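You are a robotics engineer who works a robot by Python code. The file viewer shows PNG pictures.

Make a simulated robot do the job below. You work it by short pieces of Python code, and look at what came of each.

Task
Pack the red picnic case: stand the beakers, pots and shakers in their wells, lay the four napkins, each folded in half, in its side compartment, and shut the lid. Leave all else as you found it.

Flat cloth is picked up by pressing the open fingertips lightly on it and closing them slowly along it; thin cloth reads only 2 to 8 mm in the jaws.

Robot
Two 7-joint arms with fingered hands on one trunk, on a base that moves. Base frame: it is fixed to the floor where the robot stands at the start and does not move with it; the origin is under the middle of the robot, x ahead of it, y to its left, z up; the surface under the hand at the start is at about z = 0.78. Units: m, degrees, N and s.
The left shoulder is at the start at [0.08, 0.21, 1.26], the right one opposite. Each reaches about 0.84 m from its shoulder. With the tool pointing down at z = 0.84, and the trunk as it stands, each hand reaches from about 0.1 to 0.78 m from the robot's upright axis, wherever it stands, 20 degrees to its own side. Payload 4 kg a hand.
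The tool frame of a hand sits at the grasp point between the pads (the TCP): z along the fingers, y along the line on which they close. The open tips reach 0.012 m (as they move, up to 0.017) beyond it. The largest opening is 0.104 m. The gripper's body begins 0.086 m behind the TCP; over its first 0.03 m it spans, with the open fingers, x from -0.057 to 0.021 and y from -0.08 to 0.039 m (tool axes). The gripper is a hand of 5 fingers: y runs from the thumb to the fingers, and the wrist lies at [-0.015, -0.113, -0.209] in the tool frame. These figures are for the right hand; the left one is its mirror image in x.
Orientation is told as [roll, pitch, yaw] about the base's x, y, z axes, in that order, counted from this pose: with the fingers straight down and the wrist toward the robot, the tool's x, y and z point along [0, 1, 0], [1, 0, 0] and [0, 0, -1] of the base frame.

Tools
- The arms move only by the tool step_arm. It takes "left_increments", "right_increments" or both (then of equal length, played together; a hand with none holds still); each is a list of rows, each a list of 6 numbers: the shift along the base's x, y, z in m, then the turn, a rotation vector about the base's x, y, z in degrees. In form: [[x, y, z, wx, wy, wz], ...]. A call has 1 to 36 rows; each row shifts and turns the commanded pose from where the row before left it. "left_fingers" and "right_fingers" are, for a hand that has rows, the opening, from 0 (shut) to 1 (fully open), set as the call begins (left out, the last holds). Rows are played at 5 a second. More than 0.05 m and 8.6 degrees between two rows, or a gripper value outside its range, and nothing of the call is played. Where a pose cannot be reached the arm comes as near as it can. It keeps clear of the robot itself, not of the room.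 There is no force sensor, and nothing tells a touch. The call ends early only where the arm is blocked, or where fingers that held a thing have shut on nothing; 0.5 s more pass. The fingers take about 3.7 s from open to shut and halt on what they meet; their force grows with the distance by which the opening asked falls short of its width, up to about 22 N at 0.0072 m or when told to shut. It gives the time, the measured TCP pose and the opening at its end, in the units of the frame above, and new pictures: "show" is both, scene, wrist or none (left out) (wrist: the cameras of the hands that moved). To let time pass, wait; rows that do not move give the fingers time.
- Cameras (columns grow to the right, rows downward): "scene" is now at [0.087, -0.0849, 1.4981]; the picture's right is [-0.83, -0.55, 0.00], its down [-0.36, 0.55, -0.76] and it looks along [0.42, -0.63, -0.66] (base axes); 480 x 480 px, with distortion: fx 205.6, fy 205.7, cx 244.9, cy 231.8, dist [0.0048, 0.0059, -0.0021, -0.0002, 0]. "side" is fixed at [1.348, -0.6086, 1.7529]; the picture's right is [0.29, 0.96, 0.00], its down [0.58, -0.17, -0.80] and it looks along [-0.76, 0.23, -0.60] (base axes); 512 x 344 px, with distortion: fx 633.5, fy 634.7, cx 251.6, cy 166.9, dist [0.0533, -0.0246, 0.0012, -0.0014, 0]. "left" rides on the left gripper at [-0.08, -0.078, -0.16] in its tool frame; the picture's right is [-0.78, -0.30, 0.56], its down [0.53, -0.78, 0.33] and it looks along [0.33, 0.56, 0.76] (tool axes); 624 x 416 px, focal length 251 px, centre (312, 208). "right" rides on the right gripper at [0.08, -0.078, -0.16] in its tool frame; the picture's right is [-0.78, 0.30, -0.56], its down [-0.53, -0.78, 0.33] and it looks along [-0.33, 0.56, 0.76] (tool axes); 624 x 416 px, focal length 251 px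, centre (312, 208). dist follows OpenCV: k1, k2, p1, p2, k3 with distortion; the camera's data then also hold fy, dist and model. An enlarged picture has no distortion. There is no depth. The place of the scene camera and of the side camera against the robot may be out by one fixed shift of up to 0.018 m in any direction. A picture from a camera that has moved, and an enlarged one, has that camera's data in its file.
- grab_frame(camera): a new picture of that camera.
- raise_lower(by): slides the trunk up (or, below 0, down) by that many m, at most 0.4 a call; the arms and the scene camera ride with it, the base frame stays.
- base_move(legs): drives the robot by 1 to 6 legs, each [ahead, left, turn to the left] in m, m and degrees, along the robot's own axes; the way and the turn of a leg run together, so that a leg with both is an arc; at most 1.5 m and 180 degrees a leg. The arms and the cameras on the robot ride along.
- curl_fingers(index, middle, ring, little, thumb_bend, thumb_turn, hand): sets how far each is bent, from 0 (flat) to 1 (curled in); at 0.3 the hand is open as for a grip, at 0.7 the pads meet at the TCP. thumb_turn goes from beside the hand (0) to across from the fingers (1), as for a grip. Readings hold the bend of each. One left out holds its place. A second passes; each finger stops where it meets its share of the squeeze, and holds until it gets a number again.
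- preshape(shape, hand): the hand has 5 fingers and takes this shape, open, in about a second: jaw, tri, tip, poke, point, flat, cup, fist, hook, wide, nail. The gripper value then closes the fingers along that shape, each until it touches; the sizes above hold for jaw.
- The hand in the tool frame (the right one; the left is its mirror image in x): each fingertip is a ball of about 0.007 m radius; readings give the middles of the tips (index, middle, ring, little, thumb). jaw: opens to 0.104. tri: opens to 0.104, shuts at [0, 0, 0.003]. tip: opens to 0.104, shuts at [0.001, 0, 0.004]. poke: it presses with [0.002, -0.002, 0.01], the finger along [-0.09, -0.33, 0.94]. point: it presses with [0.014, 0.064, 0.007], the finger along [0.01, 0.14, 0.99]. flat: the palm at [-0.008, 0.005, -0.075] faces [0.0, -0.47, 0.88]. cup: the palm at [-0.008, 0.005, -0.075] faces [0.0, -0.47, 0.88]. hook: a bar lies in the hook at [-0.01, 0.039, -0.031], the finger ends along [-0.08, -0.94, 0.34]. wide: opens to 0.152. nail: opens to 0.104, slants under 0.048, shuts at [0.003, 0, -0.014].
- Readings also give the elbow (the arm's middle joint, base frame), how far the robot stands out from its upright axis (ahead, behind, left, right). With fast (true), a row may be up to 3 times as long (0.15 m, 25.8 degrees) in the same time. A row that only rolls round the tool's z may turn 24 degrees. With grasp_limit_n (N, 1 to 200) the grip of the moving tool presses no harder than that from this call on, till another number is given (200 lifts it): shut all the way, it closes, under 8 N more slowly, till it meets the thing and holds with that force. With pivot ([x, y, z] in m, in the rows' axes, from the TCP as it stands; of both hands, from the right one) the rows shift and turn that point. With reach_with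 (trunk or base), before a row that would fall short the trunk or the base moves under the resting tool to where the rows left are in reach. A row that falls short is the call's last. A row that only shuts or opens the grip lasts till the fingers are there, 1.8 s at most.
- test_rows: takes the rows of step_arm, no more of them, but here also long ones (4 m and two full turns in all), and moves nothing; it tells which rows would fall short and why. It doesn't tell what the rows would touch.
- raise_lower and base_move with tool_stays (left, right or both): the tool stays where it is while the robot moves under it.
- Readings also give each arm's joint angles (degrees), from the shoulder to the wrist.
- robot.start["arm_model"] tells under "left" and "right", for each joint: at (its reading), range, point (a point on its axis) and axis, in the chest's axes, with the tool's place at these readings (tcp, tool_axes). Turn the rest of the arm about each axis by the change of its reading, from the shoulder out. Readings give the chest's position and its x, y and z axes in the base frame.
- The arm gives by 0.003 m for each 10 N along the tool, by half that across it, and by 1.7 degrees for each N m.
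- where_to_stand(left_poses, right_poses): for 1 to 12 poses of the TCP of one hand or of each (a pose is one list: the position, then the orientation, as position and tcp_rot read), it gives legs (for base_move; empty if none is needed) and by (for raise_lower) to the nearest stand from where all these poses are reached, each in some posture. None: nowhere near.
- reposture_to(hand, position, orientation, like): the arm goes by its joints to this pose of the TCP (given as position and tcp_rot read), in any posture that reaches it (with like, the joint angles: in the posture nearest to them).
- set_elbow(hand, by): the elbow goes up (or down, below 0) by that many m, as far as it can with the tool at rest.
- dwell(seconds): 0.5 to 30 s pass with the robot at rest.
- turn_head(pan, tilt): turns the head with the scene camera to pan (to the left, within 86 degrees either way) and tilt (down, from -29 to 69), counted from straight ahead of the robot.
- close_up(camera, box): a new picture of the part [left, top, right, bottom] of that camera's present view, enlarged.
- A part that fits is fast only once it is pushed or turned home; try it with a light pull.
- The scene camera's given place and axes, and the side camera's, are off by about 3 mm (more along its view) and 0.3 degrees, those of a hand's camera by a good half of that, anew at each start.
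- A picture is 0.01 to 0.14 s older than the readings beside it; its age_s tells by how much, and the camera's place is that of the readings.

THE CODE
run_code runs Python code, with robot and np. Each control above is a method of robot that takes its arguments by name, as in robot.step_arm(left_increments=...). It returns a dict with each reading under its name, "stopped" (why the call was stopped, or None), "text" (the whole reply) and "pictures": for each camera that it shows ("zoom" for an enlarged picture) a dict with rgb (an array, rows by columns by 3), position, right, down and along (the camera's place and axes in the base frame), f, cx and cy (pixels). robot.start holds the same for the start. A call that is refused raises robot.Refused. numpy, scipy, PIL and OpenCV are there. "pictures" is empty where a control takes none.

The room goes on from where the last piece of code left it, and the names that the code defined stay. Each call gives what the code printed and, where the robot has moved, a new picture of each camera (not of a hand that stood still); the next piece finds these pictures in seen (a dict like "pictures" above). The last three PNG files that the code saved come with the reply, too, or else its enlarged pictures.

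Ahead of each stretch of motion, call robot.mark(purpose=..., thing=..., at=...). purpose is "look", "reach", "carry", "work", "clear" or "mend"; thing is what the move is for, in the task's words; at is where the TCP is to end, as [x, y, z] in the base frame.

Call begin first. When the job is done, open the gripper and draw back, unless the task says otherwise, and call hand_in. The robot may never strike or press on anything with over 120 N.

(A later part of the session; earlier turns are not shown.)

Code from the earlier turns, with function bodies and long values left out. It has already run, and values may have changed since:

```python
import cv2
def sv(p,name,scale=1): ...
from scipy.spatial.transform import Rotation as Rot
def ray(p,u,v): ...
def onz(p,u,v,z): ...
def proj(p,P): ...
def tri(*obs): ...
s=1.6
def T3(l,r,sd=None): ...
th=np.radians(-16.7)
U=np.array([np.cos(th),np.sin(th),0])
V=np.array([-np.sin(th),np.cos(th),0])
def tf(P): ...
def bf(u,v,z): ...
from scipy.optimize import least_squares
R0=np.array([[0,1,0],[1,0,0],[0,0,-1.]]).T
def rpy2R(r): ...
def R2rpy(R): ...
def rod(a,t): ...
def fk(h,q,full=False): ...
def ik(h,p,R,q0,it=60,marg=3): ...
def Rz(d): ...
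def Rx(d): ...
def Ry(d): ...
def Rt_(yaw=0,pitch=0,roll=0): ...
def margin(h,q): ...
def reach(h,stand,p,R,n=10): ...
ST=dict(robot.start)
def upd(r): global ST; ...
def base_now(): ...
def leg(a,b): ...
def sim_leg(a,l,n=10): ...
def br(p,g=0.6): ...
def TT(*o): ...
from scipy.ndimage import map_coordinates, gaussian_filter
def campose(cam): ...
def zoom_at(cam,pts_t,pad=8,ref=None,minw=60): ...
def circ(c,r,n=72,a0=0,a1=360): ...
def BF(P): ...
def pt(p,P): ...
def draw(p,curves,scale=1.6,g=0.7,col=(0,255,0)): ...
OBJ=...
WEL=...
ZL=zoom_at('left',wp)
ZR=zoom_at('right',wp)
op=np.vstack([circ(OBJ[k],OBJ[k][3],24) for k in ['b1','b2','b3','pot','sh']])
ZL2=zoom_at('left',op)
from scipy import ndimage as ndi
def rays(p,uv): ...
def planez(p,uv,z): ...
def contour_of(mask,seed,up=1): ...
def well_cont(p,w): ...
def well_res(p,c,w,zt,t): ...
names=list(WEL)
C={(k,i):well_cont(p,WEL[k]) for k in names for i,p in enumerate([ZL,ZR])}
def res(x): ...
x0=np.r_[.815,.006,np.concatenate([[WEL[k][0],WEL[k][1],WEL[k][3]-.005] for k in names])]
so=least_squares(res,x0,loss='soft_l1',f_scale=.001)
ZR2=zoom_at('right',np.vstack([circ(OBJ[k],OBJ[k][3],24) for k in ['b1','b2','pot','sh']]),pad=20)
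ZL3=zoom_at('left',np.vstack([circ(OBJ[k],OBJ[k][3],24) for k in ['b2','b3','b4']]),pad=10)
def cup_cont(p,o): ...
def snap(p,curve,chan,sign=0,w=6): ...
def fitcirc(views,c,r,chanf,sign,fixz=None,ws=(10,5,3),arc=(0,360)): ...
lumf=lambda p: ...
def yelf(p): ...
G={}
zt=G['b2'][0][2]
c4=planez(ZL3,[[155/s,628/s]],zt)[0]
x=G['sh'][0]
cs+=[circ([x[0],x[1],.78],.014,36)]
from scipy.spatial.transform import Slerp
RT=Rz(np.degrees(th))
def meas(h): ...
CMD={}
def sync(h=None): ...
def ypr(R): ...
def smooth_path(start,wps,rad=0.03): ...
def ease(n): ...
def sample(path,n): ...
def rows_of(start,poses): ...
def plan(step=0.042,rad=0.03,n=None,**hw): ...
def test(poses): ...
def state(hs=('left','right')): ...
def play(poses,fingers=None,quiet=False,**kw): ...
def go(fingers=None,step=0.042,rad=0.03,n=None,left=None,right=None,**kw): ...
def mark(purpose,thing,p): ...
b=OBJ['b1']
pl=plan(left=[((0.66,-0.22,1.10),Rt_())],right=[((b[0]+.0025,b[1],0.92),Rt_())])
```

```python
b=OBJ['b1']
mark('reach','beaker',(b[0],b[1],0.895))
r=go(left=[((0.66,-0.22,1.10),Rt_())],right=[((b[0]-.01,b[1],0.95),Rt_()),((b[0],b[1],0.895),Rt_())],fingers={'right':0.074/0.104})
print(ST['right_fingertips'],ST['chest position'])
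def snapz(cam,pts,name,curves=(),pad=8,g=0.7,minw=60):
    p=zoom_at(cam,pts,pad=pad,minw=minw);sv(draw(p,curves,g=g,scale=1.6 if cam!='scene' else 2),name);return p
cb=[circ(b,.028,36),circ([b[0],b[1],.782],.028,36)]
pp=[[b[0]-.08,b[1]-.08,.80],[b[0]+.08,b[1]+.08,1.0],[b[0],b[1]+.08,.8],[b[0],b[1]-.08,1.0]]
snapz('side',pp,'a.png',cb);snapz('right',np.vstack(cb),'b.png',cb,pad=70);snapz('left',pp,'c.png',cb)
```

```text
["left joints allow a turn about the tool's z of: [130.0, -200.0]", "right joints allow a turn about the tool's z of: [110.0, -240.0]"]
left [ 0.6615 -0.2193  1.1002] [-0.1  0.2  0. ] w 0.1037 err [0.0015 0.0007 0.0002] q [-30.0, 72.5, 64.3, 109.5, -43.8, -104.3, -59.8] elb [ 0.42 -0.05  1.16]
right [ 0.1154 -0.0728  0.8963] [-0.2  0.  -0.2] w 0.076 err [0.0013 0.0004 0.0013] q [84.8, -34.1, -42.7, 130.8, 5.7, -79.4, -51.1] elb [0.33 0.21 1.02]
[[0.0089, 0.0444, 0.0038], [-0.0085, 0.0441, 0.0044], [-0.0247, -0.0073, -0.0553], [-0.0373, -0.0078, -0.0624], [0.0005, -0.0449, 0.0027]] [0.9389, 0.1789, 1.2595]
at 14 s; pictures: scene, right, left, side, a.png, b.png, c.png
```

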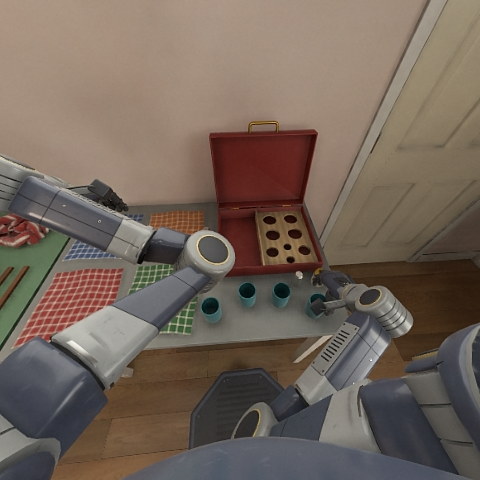

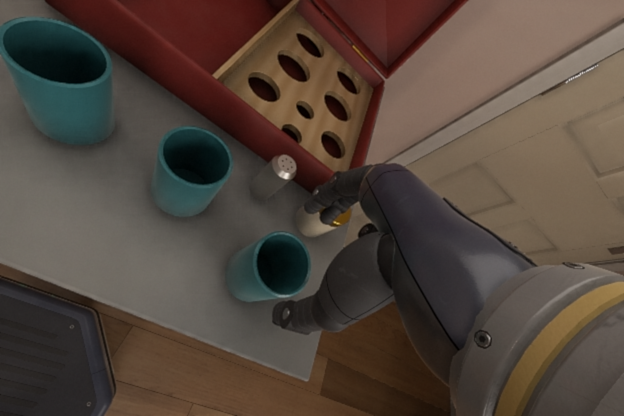

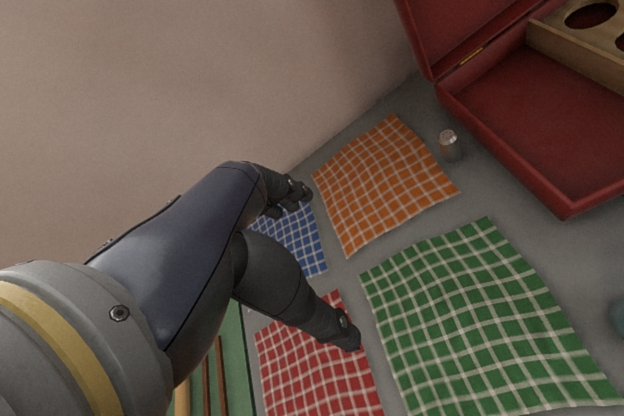

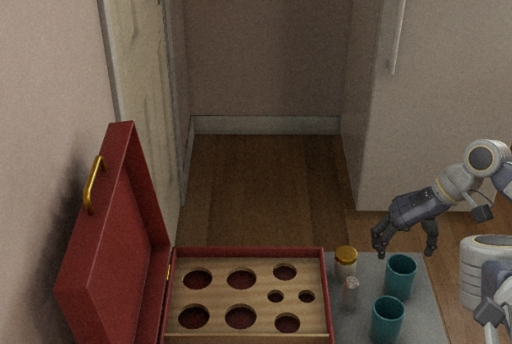

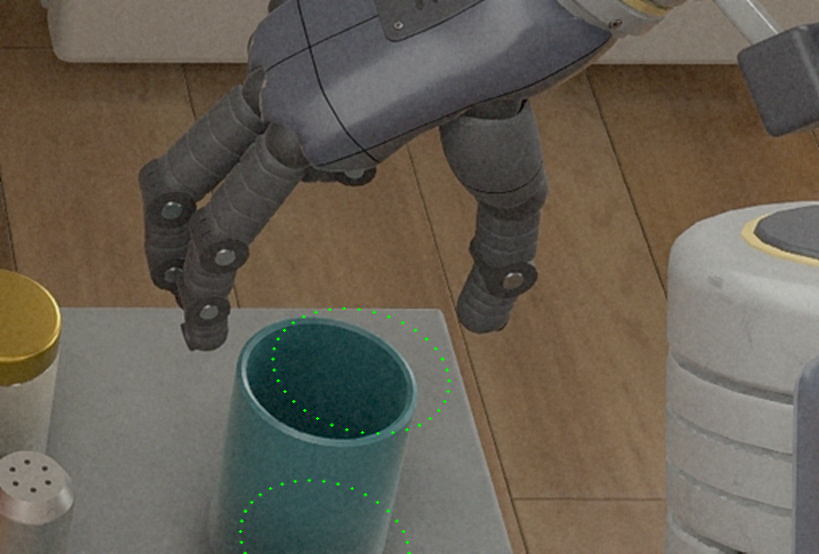

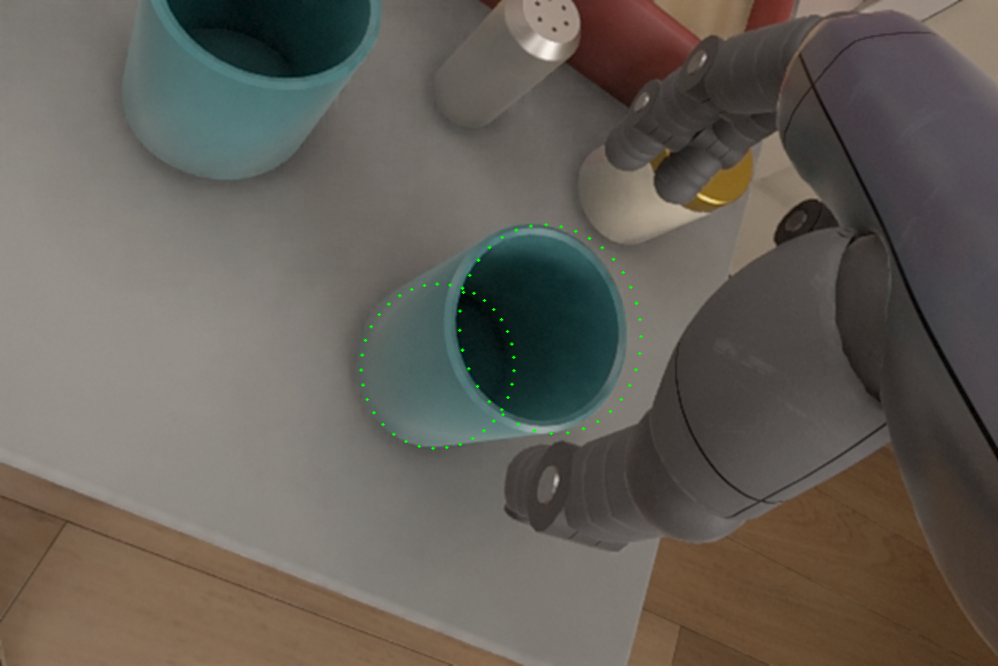

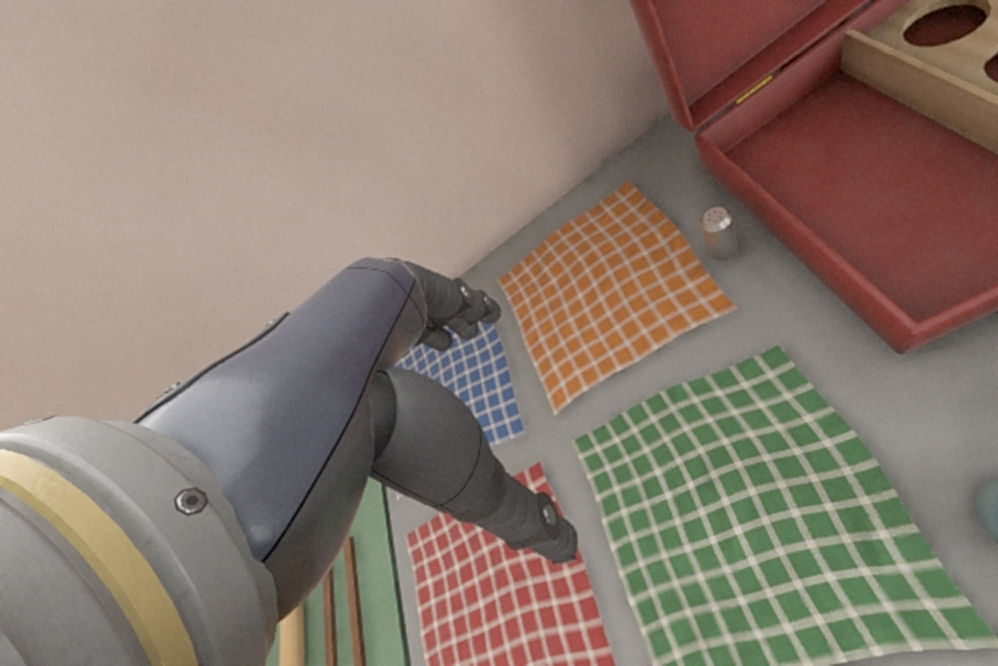

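```python
refR=campose('right')
B={}
for k in ['b1','b2','b3','sh']: B[k]=zoom_at('right',circ(OBJ[k],OBJ[k][3]+.004,24),pad=12,ref=refR)
B['w']=zoom_at('right',np.vstack([circ(w,w[3],24) for w in WEL.values()]),ref=refR)
def edges(p,x,chanf,sign,ws=(24,10,5,3)):
    y,e=fitcirc([p],x,x[3],chanf,sign,fixz=x[2],ws=ws)
    return snap(p,circ(y,y[3],90),chanf(p),sign,3),y,e
OBS=[] # (camera, pose id, picture, name, pixels)
for k in ['b1','b2','b3']:
    x=list(OBJ[k]);x[2]=.860;x[3]=.0255
    E,y,e=edges(B[k],x,lumf,1);print(k,y,e);OBS.append(('right','B',B[k],k,E))
x=list(OBJ['sh']);x[2]=.853;E,y,e=edges(B['sh'],x,lumf,-1);print(y,e)
for cam,p,ks in [('right',ZR2,['b1','b2']),('left',ZL2,['b1']),('left',ZL3,['b2','b3','b4'])]:
    for k in ks:
        x=list(OBJ[k]);x[3]=.0255;E,y,e=edges(p,x,lumf,1,ws=(4,3));print(cam,k,y,e);OBS.append((cam,'A',p,k,E))
for k in names:
    OBS.append(('left','A',ZL,k,C[k,0]));OBS.append(('right','A',ZR,k,C[k,1]))
    if k!='ws1':
        c=well_cont(B['w'],WEL[k])
        if c is not None: OBS.append(('right','B',B['w'],k,c))
def corr(p,w,t=np.zeros(3)):
    A=np.array([p['right'],p['down'],p['along']]).T;A=Rot.from_matrix(A).as_matrix();A2=A@Rot.from_rotvec(w).as_matrix()
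    q=dict(p);q['right'],q['down'],q['along']=A2.T;q['position']=p['position']+A@t;return q
ks=['b1','b2','b3','b4']+names
def unpack(x): return x[0:3],x[3:6],x[6:9],x[9:12],x[12],x[13],x[14],x[15],x[16:19],{k:x[19+2*j:21+2*j] for j,k in enumerate(ks)}
def res(x):
    wr,tr,wl,tl,zb,rb,zt,t,rw,P=unpack(x);out=[]
    for cam,pid,p,k,E in OBS:
        q=corr(p,wr,tr) if cam=='right' else corr(p,wl,tl)
        E=E[::max(1,len(E)//40)]
        if k[0]=='b': d=np.linalg.norm(planez(q,E,zb)[:,:2]-P[k],axis=1)-rb
        else: d=well_res(q,E,np.r_[P[k],rw['psb'.index(k[1])]],zt,t)
        out.append(d/.0004/np.sqrt(len(E)/3))
    out+=[wr/.003,wl/.003,tr/.0017,tl/.0017]
    return np.concatenate(out)
x0=np.r_[np.zeros(12),.862,.0255,.816,.01,.0243,.0165,.03,np.concatenate([(OBJ[k] if k in OBJ else WEL[k])[:2] for k in ks])]
so=least_squares(res,x0,loss='soft_l1',x_scale=.001);u_=unpack(so.x)
for a in u_[:-1]: print(a)
print(u_[-1],so.cost)
sv(draw(corr(B['w'],u_[0],u_[1]),[circ([*u_[-1][k],u_[6]],u_[8]['psb'.index(k[1])],36) for k in names]),'a.png')
sv(draw(corr(B['b1'],u_[0],u_[1]),[circ([*u_[-1]['b1'],u_[4]],u_[5],36),circ([*u_[-1]['b1'],.78],.028,36)]),'b.png')
sv(draw(corr(B['b3'],u_[0],u_[1]),[circ([*u_[-1]['b3'],u_[4]],u_[5],36),circ([*u_[-1]['b3'],.78],.028,36)]),'c.png')
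```

```text
b1 [ 0.1162 -0.073   0.86    0.0253] 3.952342518421387e-05
b2 [ 0.2214 -0.1163  0.86    0.0254] 3.229514852846546e-05
b3 [ 0.3308 -0.1256  0.86    0.0255] 3.353496043230833e-05
[ 0.1513 -0.1723  0.853   0.0108] 2.1393537462955844e-05
right b1 [ 0.114  -0.0741  0.8643  0.0255] 0.00011590937830212138
right b2 [ 0.2193 -0.1173  0.8653  0.0254] 1.5615250299185965e-05
left b1 [ 0.1149 -0.073   0.8643  0.0255] 2.489549901788131e-05
left b2 [ 0.2212 -0.1163  0.8653  0.0255] 3.439651396036636e-05
left b3 [ 0.331  -0.125   0.8653  0.0255] 2.7148270154857962e-05
left b4 [ 0.4465 -0.0835  0.8653  0.0255] 3.354964864659554e-05
[-0.0065 -0.0068 -0.0078]
[ 0.0012 -0.001  -0.0034]
[-0.0085  0.0005  0.0037]
[0.0023 0.0003 0.0041]
0.8613726515430103
0.025497742179914067
0.8120896342317195
0.009838410218532392
[0.0241 0.0169 0.0296]
{'b1': array([ 0.1164, -0.0702]), 'b2': array([ 0.2228, -0.1133]), 'b3': array([ 0.3326, -0.1222]), 'b4': array([ 0.4486, -0.0803]), 'wp1': array([ 0.0934, -0.2933]), 'wp2': array([ 0.2208, -0.2934]), 'ws1': array([ 0.1576, -0.2541]), 'ws2': array([ 0.157 , -0.3138]), 'wb1': array([ 0.1117, -0.3783]), 'wb2': array([ 0.2058, -0.3786]), 'wb3': array([ 0.1119, -0.4645]), 'wb4': array([ 0.2056, -0.4644])} 4066.1123036074005
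at 14 s; pictures: a.png, b.png, c.png
```

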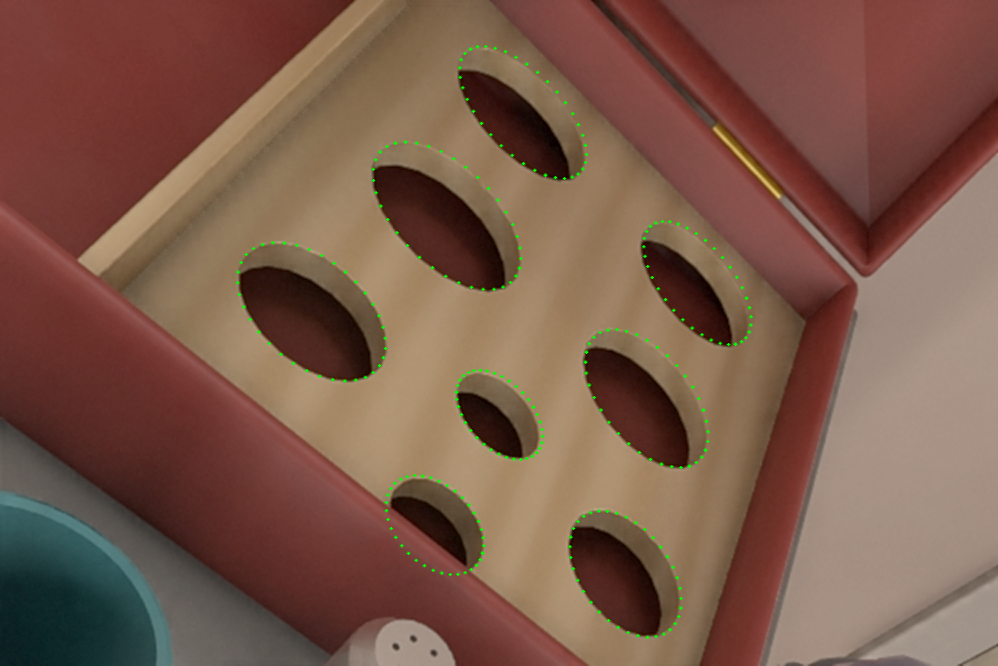

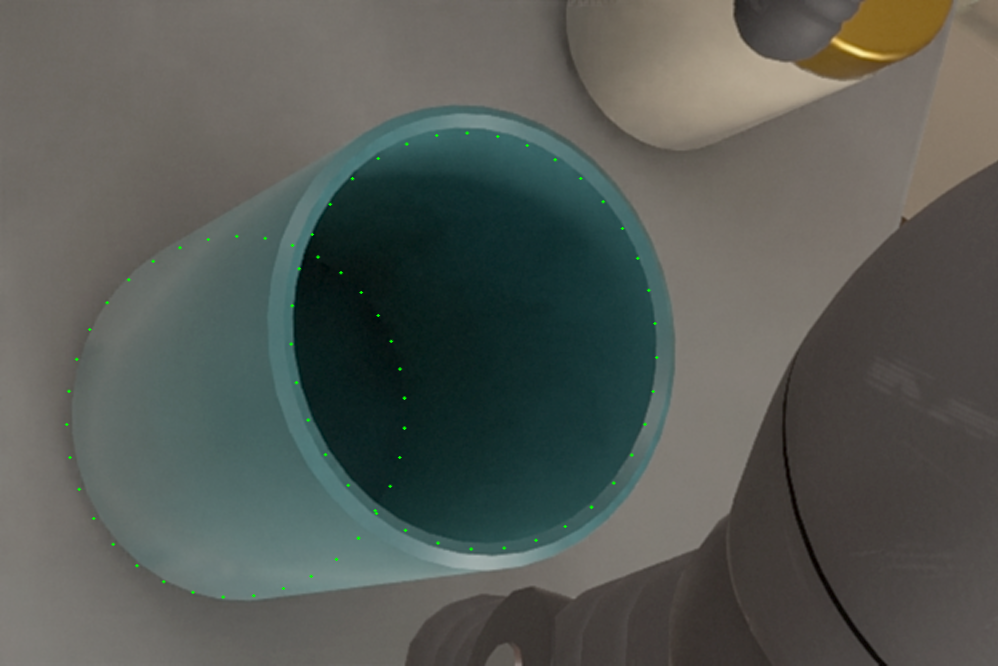

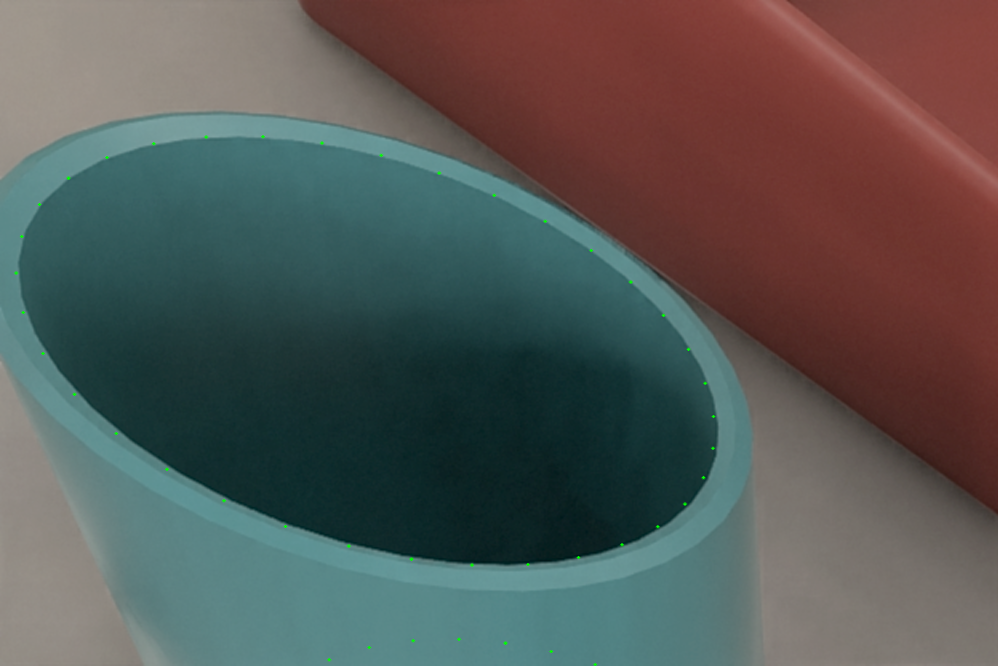

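```python
wr,tr,wl,tl,zb,rb,zt,t,rw,P=u_
good=[]
for o in OBS:
    cam,pid,p,k,E=o;q=corr(p,wr,tr) if cam=='right' else corr(p,wl,tl)
    d=np.linalg.norm(planez(q,E,zb)[:,:2]-P[k],axis=1)-rb if k[0]=='b' else well_res(q,E,np.r_[P[k],rw['psb'.index(k[1])]],zt,t)
    e=np.sqrt(np.mean(d**2));print(cam,pid,k,len(E),round(e*1000,2),end=' | ')
    if e<.002: good.append(o)
OBS=good
pids=sorted({(o[0],o[1]) for o in OBS})
def res(x):
    wr,tr,wl,tl,zb,rb,zt,t,rw,P=unpack(x);out=[];ex=x[19+2*len(ks):].reshape(-1,6)
    for cam,pid,p,k,E in OBS:
        e=ex[pids.index((cam,pid))]
        q=corr(p,wr+e[:3],tr+e[3:]) if cam=='right' else corr(p,wl+e[:3],tl+e[3:])
        E=E[::max(1,len(E)//40)]
        if k[0]=='b': d=np.linalg.norm(planez(q,E,zb)[:,:2]-P[k],axis=1)-rb
        else: d=well_res(q,E,np.r_[P[k],rw['psb'.index(k[1])]],zt,t)
        out.append(d/.0003/np.sqrt(len(E)/3))
    out+=[wr/.002,wl/.002,tr/.001,tl/.001,(ex/[.001,.001,.001,.0005,.0005,.0005]).ravel()]
    return np.concatenate(out)
so=least_squares(res,np.r_[x0,np.zeros(6*len(pids))],loss='soft_l1',x_scale=.001);u_=unpack(so.x)
print()
for a in u_[:-1]: print(a)
print(u_[-1],so.cost);print(so.x[19+2*len(ks):].reshape(-1,6))
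```

```text
right B b1 90 0.52 | right B b2 90 0.36 | right B b3 90 0.22 | right A b1 83 1.33 | right A b2 49 0.54 | left A b1 51 0.33 | left A b2 90 0.22 | left A b3 87 0.18 | left A b4 54 0.08 | left A wp1 277 0.86 | right A wp1 220 0.41 | right B wp1 174 0.58 | left A wp2 211 0.45 | right A wp2 252 0.44 | right B wp2 212 0.55 | left A ws1 170 0.69 | right A ws1 192 1.33 | left A ws2 148 1.01 | right A ws2 142 0.93 | right B ws2 140 6.11 | left A wb1 255 0.24 | right A wb1 236 0.64 | right B wb1 189 1.09 | left A wb2 231 0.29 | right A wb2 261 0.5 | right B wb2 216 0.81 | left A wb3 219 0.38 | right A wb3 201 0.92 | right B wb3 2448 160.77 | left A wb4 199 0.51 | right A wb4 222 0.94 | right B wb4 181 1.7 | 
[ 0.0008  0.0036 -0.0031]
[-0.0001  0.0003 -0.0019]
[ 0.0009 -0.0017  0.001 ]
[ 0.0003 -0.0006  0.001 ]
0.857461648719939
0.025929246566664534
0.8116834695538513
0.010366029226872955
[0.0245 0.0168 0.0302]
{'b1': array([ 0.1143, -0.0738]), 'b2': array([ 0.2221, -0.1178]), 'b3': array([ 0.3336, -0.1267]), 'b4': array([ 0.4509, -0.0846]), 'wp1': array([ 0.0907, -0.2995]), 'wp2': array([ 0.2191, -0.2997]), 'ws1': array([ 0.1554, -0.26  ]), 'ws2': array([ 0.1548, -0.3196]), 'wb1': array([ 0.1088, -0.3862]), 'wb2': array([ 0.2038, -0.3865]), 'wb3': array([ 0.1086, -0.474 ]), 'wb4': array([ 0.2036, -0.4744])} 71.9513613729805
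[[ 0.0002 -0.0003  0.0002  0.0001 -0.0001  0.0002]
 [-0.0001  0.0003 -0.0003 -0.      0.0002  0.0001]
 [ 0.0003  0.0002 -0.0001 -0.     -0.0001 -0.0004]]
at 14 s; pictures: none, as the robot has not moved
```

```python
b=[.1148,-.073]
mark('reach','beaker',(b[0],b[1],0.846))
go(right=[((b[0]-.001,b[1],0.845),Rt_())],step=.025)
def grip(h,f=0.0,lim=8,n=1):
    r=play({h:[CMD[h]]*n},fingers={h:f},grasp_limit_n=lim);print(ST[h+'_fingertips']);return r
grip('right',0,8)
pp=[[b[0]-.06,b[1]-.06,.78],[b[0]+.06,b[1]+.06,.92],[b[0],b[1]+.06,.78],[b[0],b[1]-.06,.92]]
cb=[circ([*b,.861],.028,36),circ([b[0],b[1],.78],.028,36)]
snapz('side',pp,'a.png');snapz('right',np.vstack(cb),'b.png',cb,pad=30)
```

```text
["right joints allow a turn about the tool's z of: [50.0, -260.0]"]
right [ 0.1155 -0.072   0.8464] [-0.2  0.  -0.1] w 0.076 err [0.0017 0.001  0.0014] q [83.5, -36.9, -35.8, 122.9, 10.2, -69.8, -58.1] elb [0.34 0.22 1.03]
["right joints allow a turn about the tool's z of: [50.0, -260.0]"]
right [ 0.1155 -0.072   0.8467] [-0.2  0.  -0.1] w 0.05 err [0.0017 0.001  0.0017] q [83.5, -36.9, -35.8, 122.9, 10.2, -69.8, -58.1] elb [0.34 0.22 1.03]
[[0.008, 0.0307, 0.0037], [-0.0085, 0.0312, 0.0043], [-0.0251, -0.0064, -0.0605], [-0.0356, -0.0082, -0.0663], [0.0002, -0.0357, 0.0021]]
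at 17 s; pictures: scene, right, side, a.png, b.png
```

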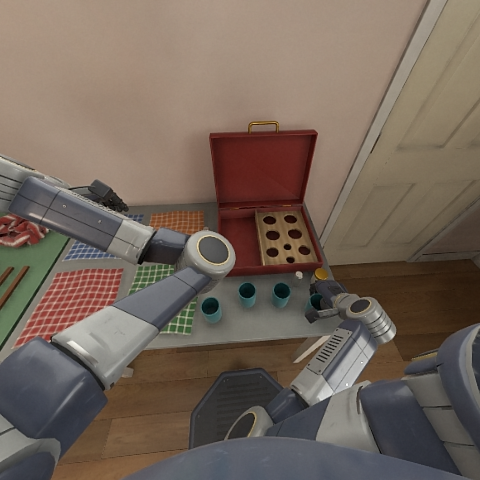

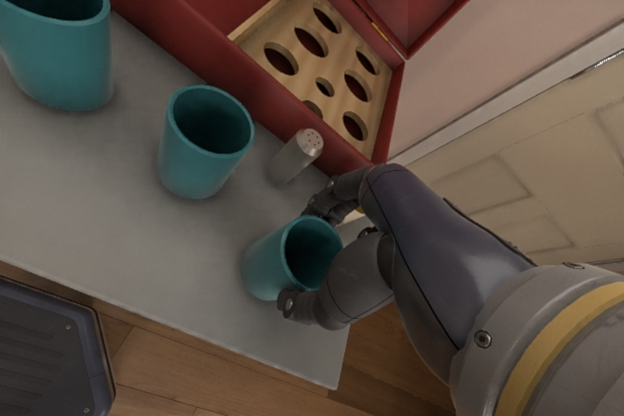

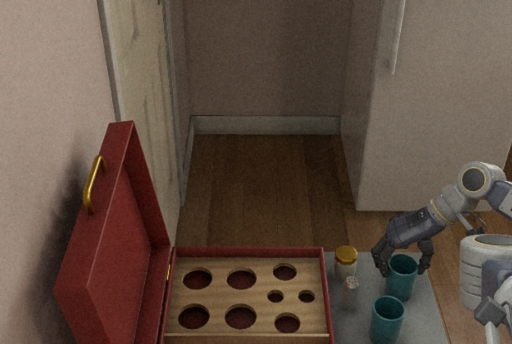

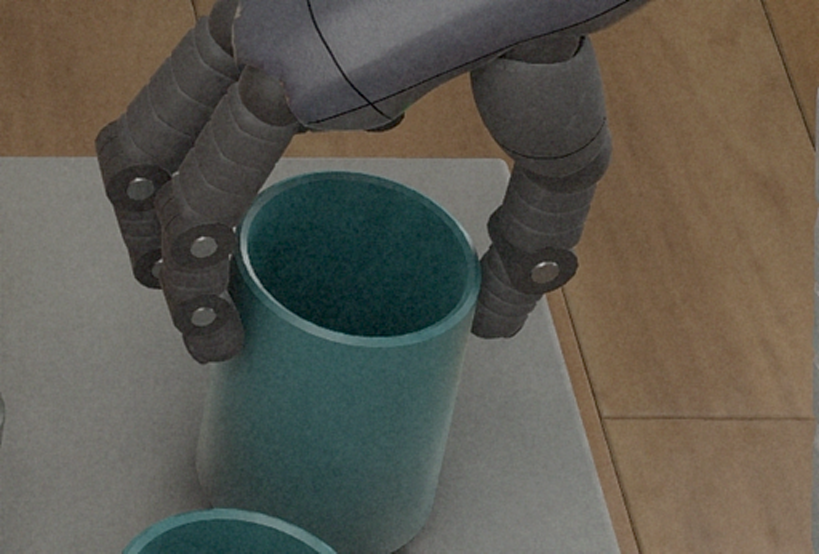

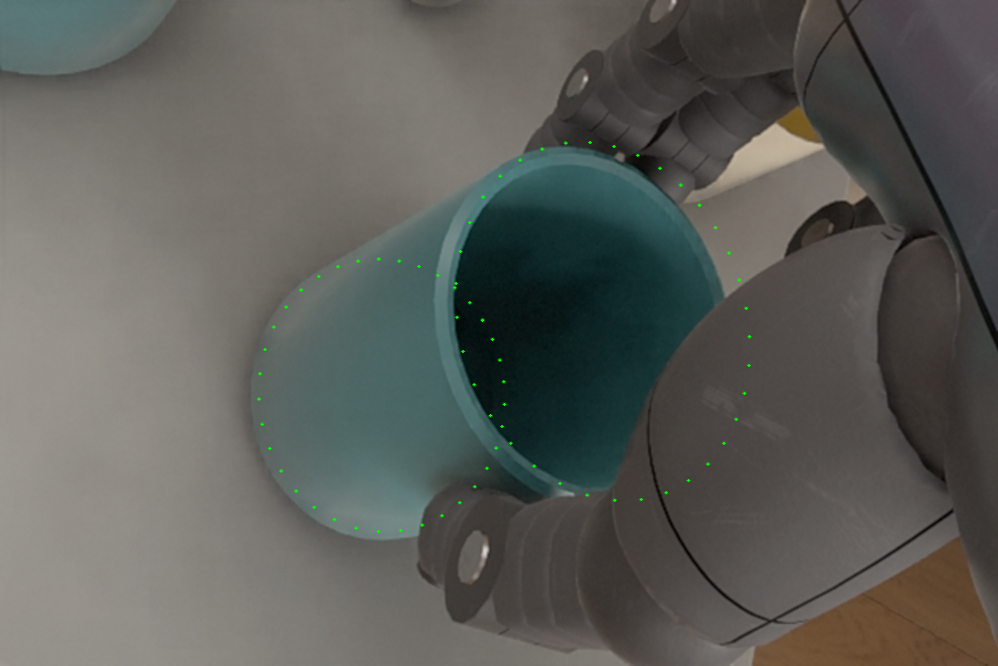

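```python
p0=CMD['right'][0].copy();w=[.1086,-.471]
tgt=(w[0]-.002,w[1]-.002,0.892)
mark('carry','beaker',(tgt[0],tgt[1],.853))
pl=plan(right=[((p0[0],p0[1],.945),),((w[0],w[1]+.03,.94),),(tgt,)],rad=.04)
print(test(pl).split('\n')[0]);play(pl)
def cyl(c,zb,h,r): return [circ([c[0],c[1],zb],r,36),circ([c[0],c[1],zb+h],r,36)]
p=meas('right')[0];cb=cyl([p[0]+.001,p[1]+.002],p[2]-.066,.078,.028)+[circ([*w,.812],.03,36)]
A1=snapz('right',np.vstack(cb),'b.png',cb,pad=15);A2=snapz('side',np.vstack(cb),'a.png',pad=15)
```

```text
every row is in reach
["right joints allow a turn about the tool's z of: [50.0, -30.0]"]
right [ 0.1076 -0.4731  0.8929] [-0.2  0.   0. ] w 0.05 err [ 0.001  -0.0001  0.0009] q [20.7, 62.2, -49.0, 33.7, 37.6, -49.2, 7.1] elb [ 0.05 -0.06  1.11]
at 21 s; pictures: scene, right, side, b.png, a.png
```

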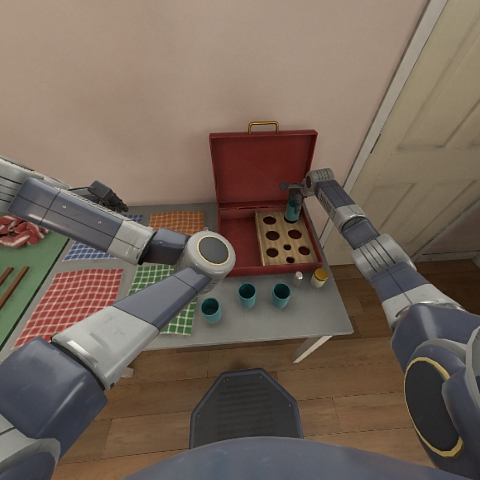

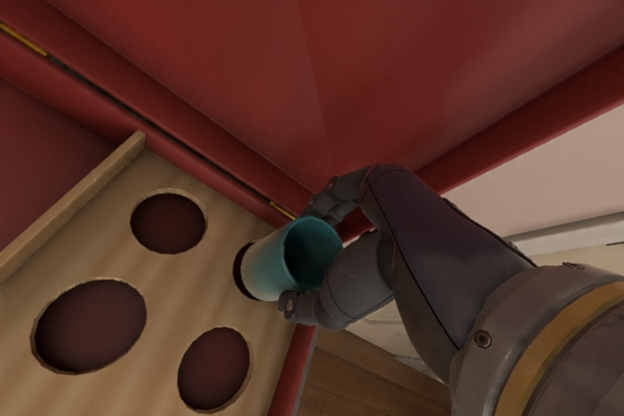

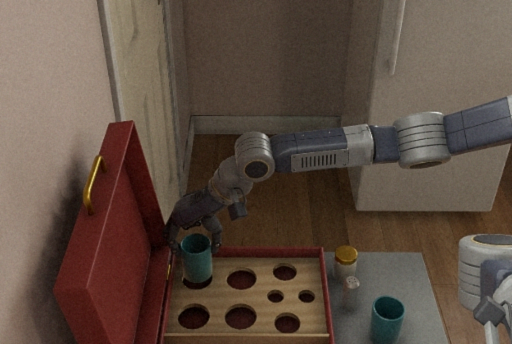

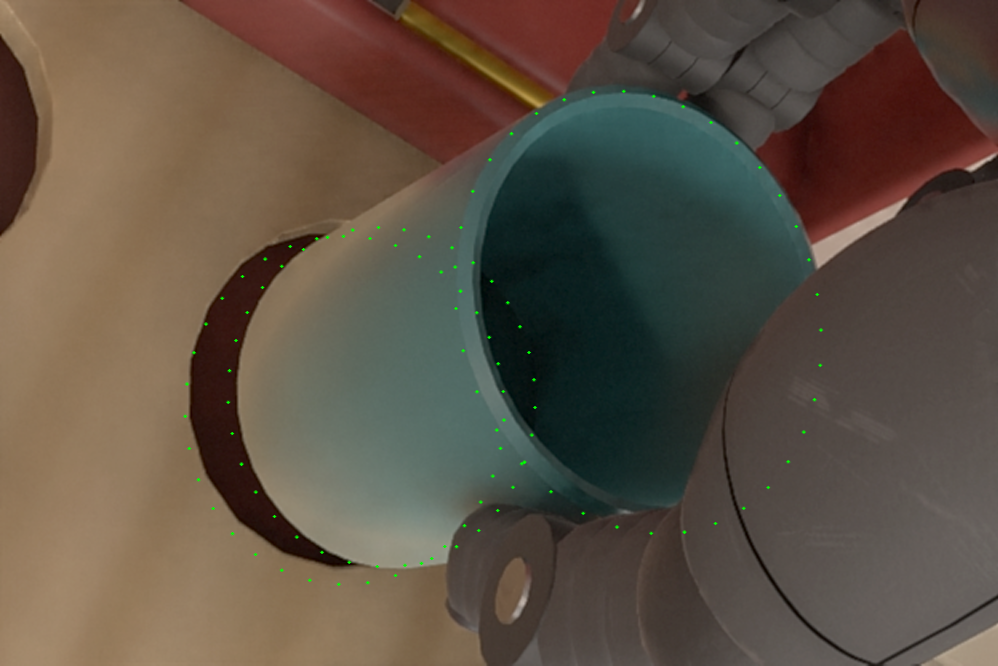

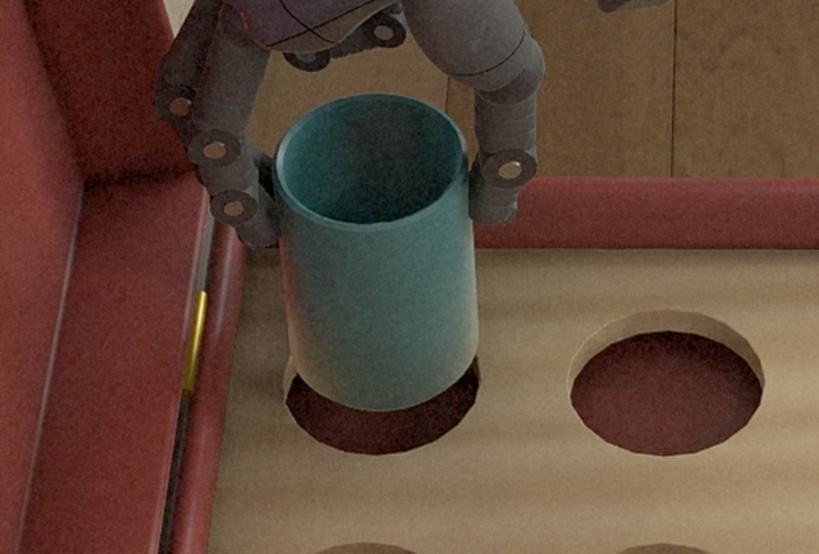

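```python
refR=campose('right')
D={k:zoom_at('right',circ(WEL[k],.034,24),pad=6,ref=refR) for k in ['wb1','wb2','wb4']};D['wb3']=A1
grn=lambda p: gaussian_filter(p['rgb'][...,1].astype(float),0.6)
def well_edges(p,w,zt=.812,t=.010,ws=(9,4,2.5)):
    """dark region's outline: near arc of the top circle and far arc of the bottom circle"""
    o=tf(p['position']);x=np.array([w[0],w[1]]);r=w[3];ch=grn(p)
    az=np.degrees(np.arctan2(o[1]-x[1],o[0]-x[0]))
    for k in ws:
        E1=snap(p,circ([*x,zt],r,40,az-65,az+65),ch,1,k);E2=snap(p,circ([*x,zt-t],r,30,az+130,az+230),ch,1,k)
        f=lambda y:np.concatenate([np.linalg.norm(planez(p,E,z)[:,:2]-y,axis=1)-r for E,z in((E1,zt),(E2,zt-t)) if len(E)])
        so=least_squares(f,x,loss='cauchy',f_scale=.0005,x_scale=.001);x=so.x
    ok=np.abs(so.fun)<.001
    return E1[ok[:len(E1)]],E2[ok[len(E1):]] if len(E2) else E2,x
WO=[]
for k in names:
    for cam,pid,p in [('left','A',ZL),('right','A',ZR),('right','B',B['w'])]+([('right','D',D[k])] if k in('wb1','wb2','wb4') else []):
        if k=='ws1' and pid=='B':continue
        E1,E2,x=well_edges(p,WEL[k],ws=(16,8,4,2.5));WO.append((cam,pid,p,k,E1,E2));print(k,cam,pid,x,len(E1),len(E2))
BO=[o for o in OBS if o[3][0]=='b']
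pids=sorted({(o[0],o[1]) for o in WO})
def res(x):
    wr,tr,wl,tl,zb,rb,zt,t,rw,P=unpack(x);out=[];ex=x[19+2*len(ks):].reshape(-1,6)
    def cq(cam,pid,p):
        e=ex[pids.index((cam,pid))]
        return corr(p,wr+e[:3],tr+e[3:]) if cam=='right' else corr(p,wl+e[:3],tl+e[3:])
    for cam,pid,p,k,E in BO:
        d=np.linalg.norm(planez(cq(cam,pid,p),E[::2],zb)[:,:2]-P[k],axis=1)-rb;out.append(d/.0002/np.sqrt(len(d)/3))
    for cam,pid,p,k,E1,E2 in WO:
        q=cq(cam,pid,p);r=rw['psb'.index(k[1])]
        d=np.concatenate([np.linalg.norm(planez(q,E,z)[:,:2]-P[k],axis=1)-r for E,z in((E1,zt),(E2,zt-t)) if len(E)]);out.append(d/.0003/np.sqrt(len(d)/3))
    out+=[wr/.002,wl/.002,tr/.001,tl/.001,(ex/[.001,.001,.001,.0005,.0005,.0005]).ravel()]
    return np.concatenate(out)
so=least_squares(res,np.r_[x0,np.zeros(6*len(pids))],loss='soft_l1',x_scale=.001);u_=unpack(so.x)
for a in u_[:-1]: print(a)
print(u_[-1],so.cost);EX=so.x[19+2*len(ks):].reshape(-1,6);print(pids,EX)
```

```text
wp1 left A [ 0.0904 -0.2972] 40 30
wp1 right A [ 0.0917 -0.2988] 40 30
wp1 right B [ 0.0919 -0.2961] 40 30
wp2 left A [ 0.2185 -0.2973] 40 29
wp2 right A [ 0.2195 -0.2997] 40 30
wp2 right B [ 0.2186 -0.2972] 40 30
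ws1 left A [ 0.1539 -0.2585] 40 30
ws1 right A [ 0.1559 -0.2598] 40 23
ws2 left A [ 0.1544 -0.3173] 40 30
ws2 right A [ 0.1555 -0.3192] 40 30
ws2 right B [ 0.1552 -0.3164] 40 30
wb1 left A [ 0.1084 -0.3841] 40 30
wb1 right A [ 0.1093 -0.3854] 40 30
wb1 right B [ 0.1097 -0.3817] 40 30
wb1 right D [ 0.1095 -0.3865] 40 30
wb2 left A [ 0.2033 -0.3843] 40 30
wb2 right A [ 0.2041 -0.3862] 40 30
wb2 right B [ 0.2034 -0.3828] 40 30
wb2 right D [ 0.2039 -0.3861] 33 16
wb3 left A [ 0.1083 -0.472 ] 40 30
wb3 right A [ 0.1089 -0.4729] 40 30
wb3 right B [ 0.1095 -0.4682] 40 30
wb4 left A [ 0.2033 -0.4721] 40 30
wb4 right A [ 0.2036 -0.4737] 40 30
wb4 right B [ 0.2031 -0.4694] 40 30
wb4 right D [ 0.2053 -0.4708] 21 17
[-0.0001  0.003  -0.0036]
[ 0.0001  0.0004 -0.0017]
[-0.0005  0.0002  0.    ]
[ 0.0001 -0.0004  0.0017]
0.8573161398640706
0.025873627164515023
0.8108739054883893
0.010356053845695105
[0.0244 0.0166 0.0303]
{'b1': array([ 0.114 , -0.0732]), 'b2': array([ 0.2216, -0.117 ]), 'b3': array([ 0.3329, -0.1257]), 'b4': array([ 0.45  , -0.0836]), 'wp1': array([ 0.0907, -0.2983]), 'wp2': array([ 0.2188, -0.2985]), 'ws1': array([ 0.1544, -0.259 ]), 'ws2': array([ 0.1547, -0.3184]), 'wb1': array([ 0.1086, -0.3852]), 'wb2': array([ 0.2036, -0.3854]), 'wb3': array([ 0.1087, -0.4729]), 'wb4': array([ 0.2038, -0.4728])} 69.24377229308354
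[('left', 'A'), ('right', 'A'), ('right', 'B'), ('right', 'D')] [[-0.0001  0.      0.      0.     -0.0001  0.0002]
 [-0.0001 -0.0003 -0.0014 -0.0002  0.      0.0003]
 [ 0.0002  0.0001 -0.0008 -0.0002  0.0003 -0.0004]
 [-0.0001  0.0007  0.0083  0.0009 -0.0002 -0.0002]]
at 21 s; pictures: 064_zoom.png, 065_zoom.png, 066_zoom.png
```

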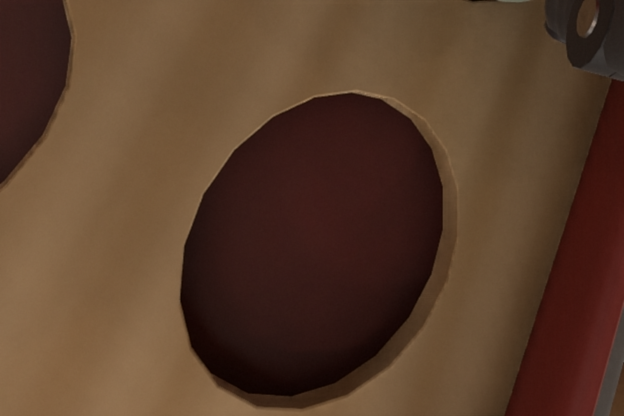

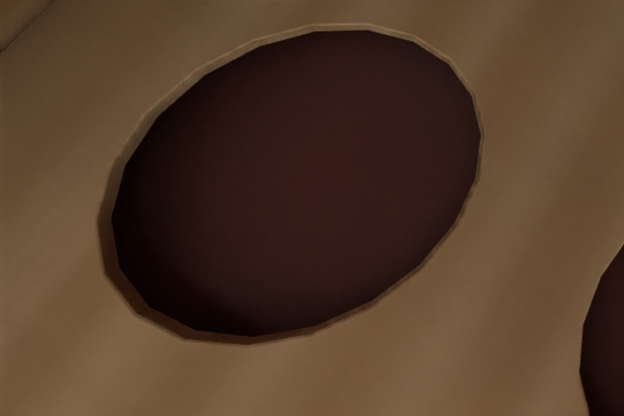

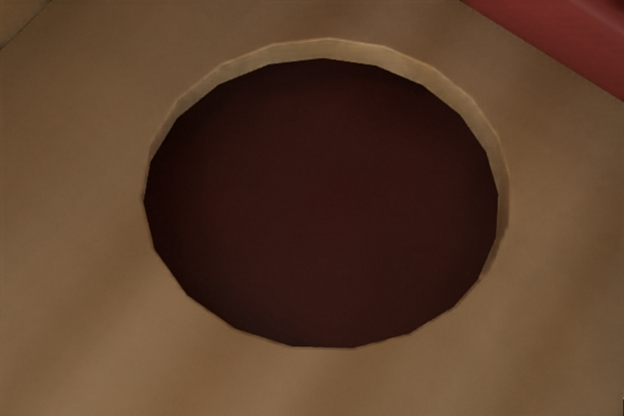

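```python
for k in names: WEL[k]=[*u_[-1][k],.811,WEL[k][3]]
for k in ['b2','b3','b4']: OBJ[k]=[*u_[-1][k],.8575,.028]
ZP=.811;ZTAB=.777
def arcfit(p,c,z,r,sign,half=60,ws=(10,5,3),ch=None,daz=0):
    o=tf(p['position']);x=np.array(c[:2],float);ch=grn(p) if ch is None else ch
    az=np.degrees(np.arctan2(o[1]-x[1],o[0]-x[0]))+daz
    for k in ws:
        E=snap(p,circ([*x,z],r,50,az-half,az+half),ch,sign,k)
        so=least_squares(lambda y:np.linalg.norm(planez(p,E,z)[:,:2]-y,axis=1)-r,x,loss='cauchy',f_scale=.0003,x_scale=.001);x=so.x
    return x,round(float(np.median(np.abs(so.fun))),5)
p=meas('right')[0];zb=p[2]-(.8467-ZTAB)
xw=arcfit(A1,WEL['wb3'],ZP,.030,1,half=75);xb=arcfit(A1,p,zb,.028,-1,half=65)
print(xw,xb,xb[0]-p[:2],xw[0]-xb[0])
sv(draw(A1,[circ([*xw[0],ZP],.03,48),circ([*xb[0],zb],.028,48),circ([*xb[0],zb+.08],.028,48)]),'a.png')
```

```text
(array([ 0.1091, -0.4739]), 8e-05) (array([ 0.1065, -0.4728]), 0.00017) [-0.0011  0.0003] [ 0.0026 -0.001 ]
at 21 s; pictures: a.png
```

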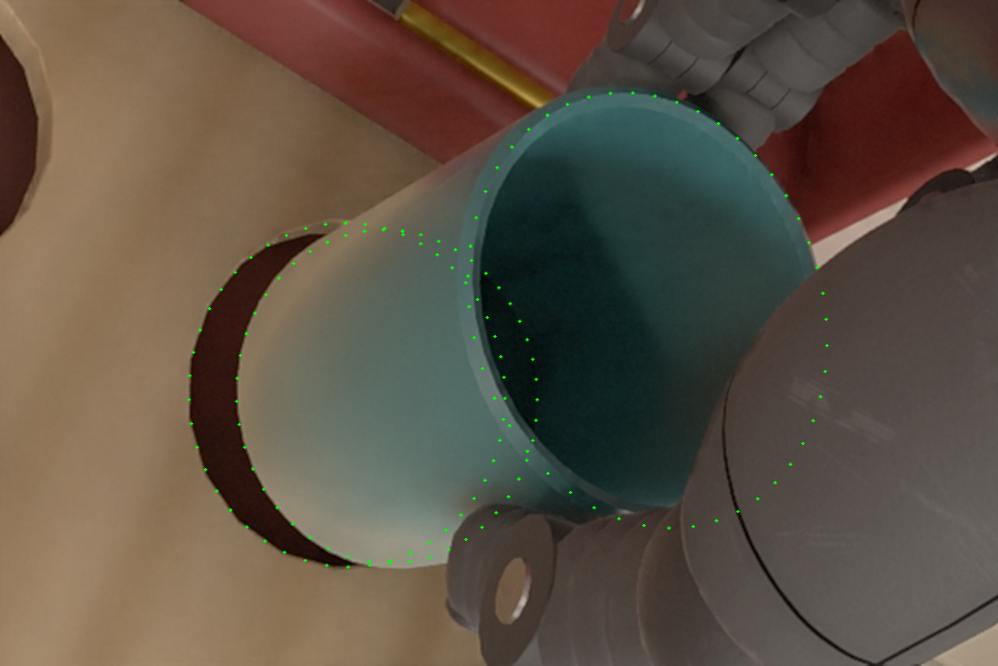

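```python
c=CMD['right'][0]+[.002,-.001,0]
mark('carry','beaker',(c[0],c[1],.855))
play({'right':[(np.array([c[0],c[1],z]),Rt_()) for z in (.888,.882,.875,.866,.858,.854)]})
p=meas('right')[0];cb=cyl([p[0]-.001,p[1]],p[2]-.0697,.08,.028)+[circ(WEL['wb3'],.03,36)]
A1=snapz('right',np.vstack(cb),'b.png',cb,pad=15);A2=snapz('side',np.vstack(cb),'a.png',pad=25)
```

```text
["right joints allow a turn about the tool's z of: [40.0, -20.0]"]
right [ 0.1094 -0.4736  0.8552] [-0.2  0.  -0.1] w 0.05 err [0.0008 0.0004 0.0012] q [17.7, 60.9, -48.0, 26.7, 38.2, -43.0, 4.7] elb [ 0.07 -0.06  1.1 ]
at 23 s; pictures: scene, right, side, b.png, a.png
```

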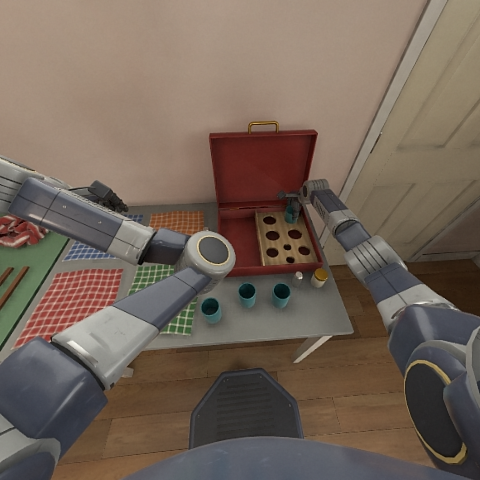

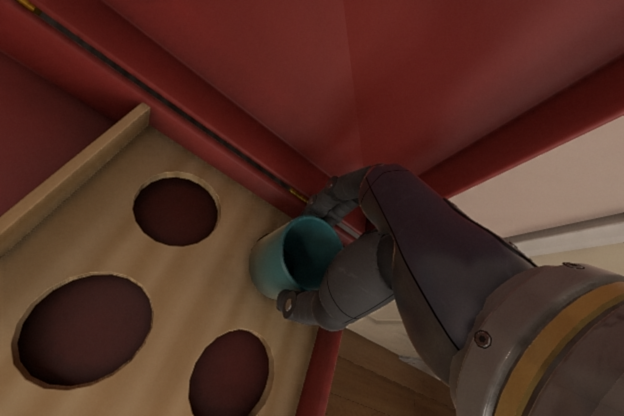

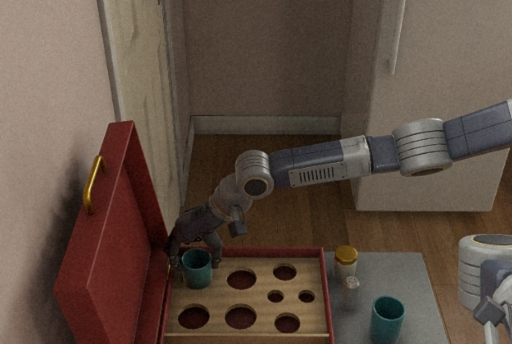

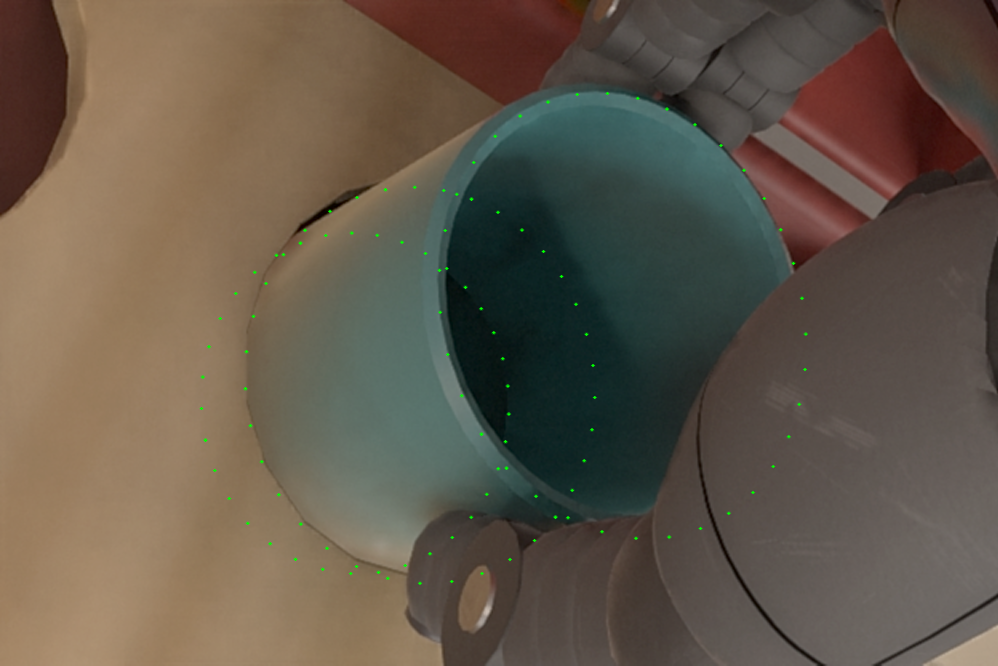

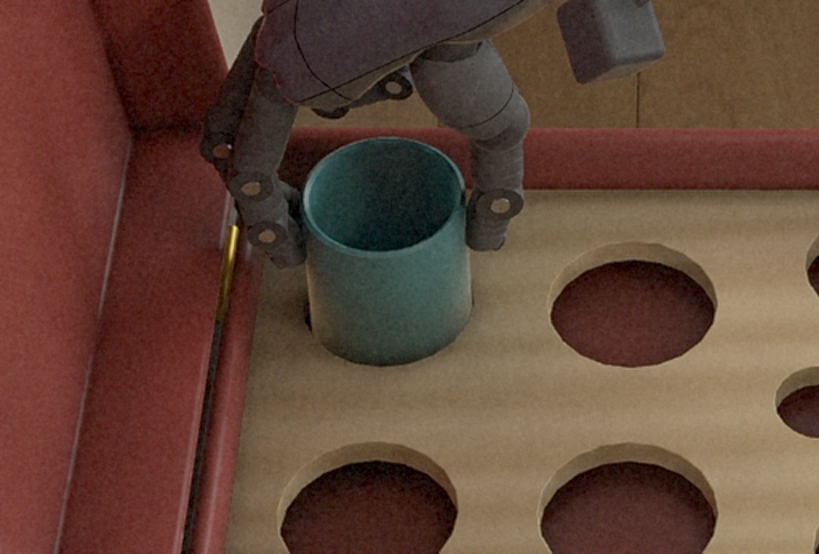

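```python
def release(h,w,n=1):
    play({h:[CMD[h]]*n},fingers={h:w/0.104},quiet=True);print('opened',ST[h+'_width'])
c=CMD['right'][0].copy()
mark('clear','beaker',(c[0],c[1],.90));release('right',.066)
b=OBJ['b2'];t=(b[0]-.001,b[1]-.0005,.845)
mark('reach','beaker',t)
go(right=[((c[0],c[1],.91),),((t[0],t[1],.915),),((t[0],t[1],.885),)],fingers={'right':.068/.104},rad=.03)
cb=cyl(b,ZTAB,.08,.028);A1=snapz('right',np.vstack(cb),'b.png',cb,pad=30)
print(fitcirc([A1],[b[0],b[1],.8575],.0257,lumf,1,fixz=.8575))
```

```text
["right joints allow a turn about the tool's z of: [40.0, -20.0]"]
opened 0.0678
["right joints allow a turn about the tool's z of: [120.0, -250.0]"]
right [ 0.2217 -0.1156  0.8866] [-0.2 -0.2 -0.2] w 0.069 err [0.0011 0.0018 0.0016] q [90.2, 29.3, -124.6, 123.4, -2.0, -77.9, 45.2] elb [-0.   0.2  1. ]
(array([ 0.2228, -0.1181,  0.8575,  0.0256]), 4.577894786799916e-05)
at 28 s; pictures: scene, right, side, b.png
```

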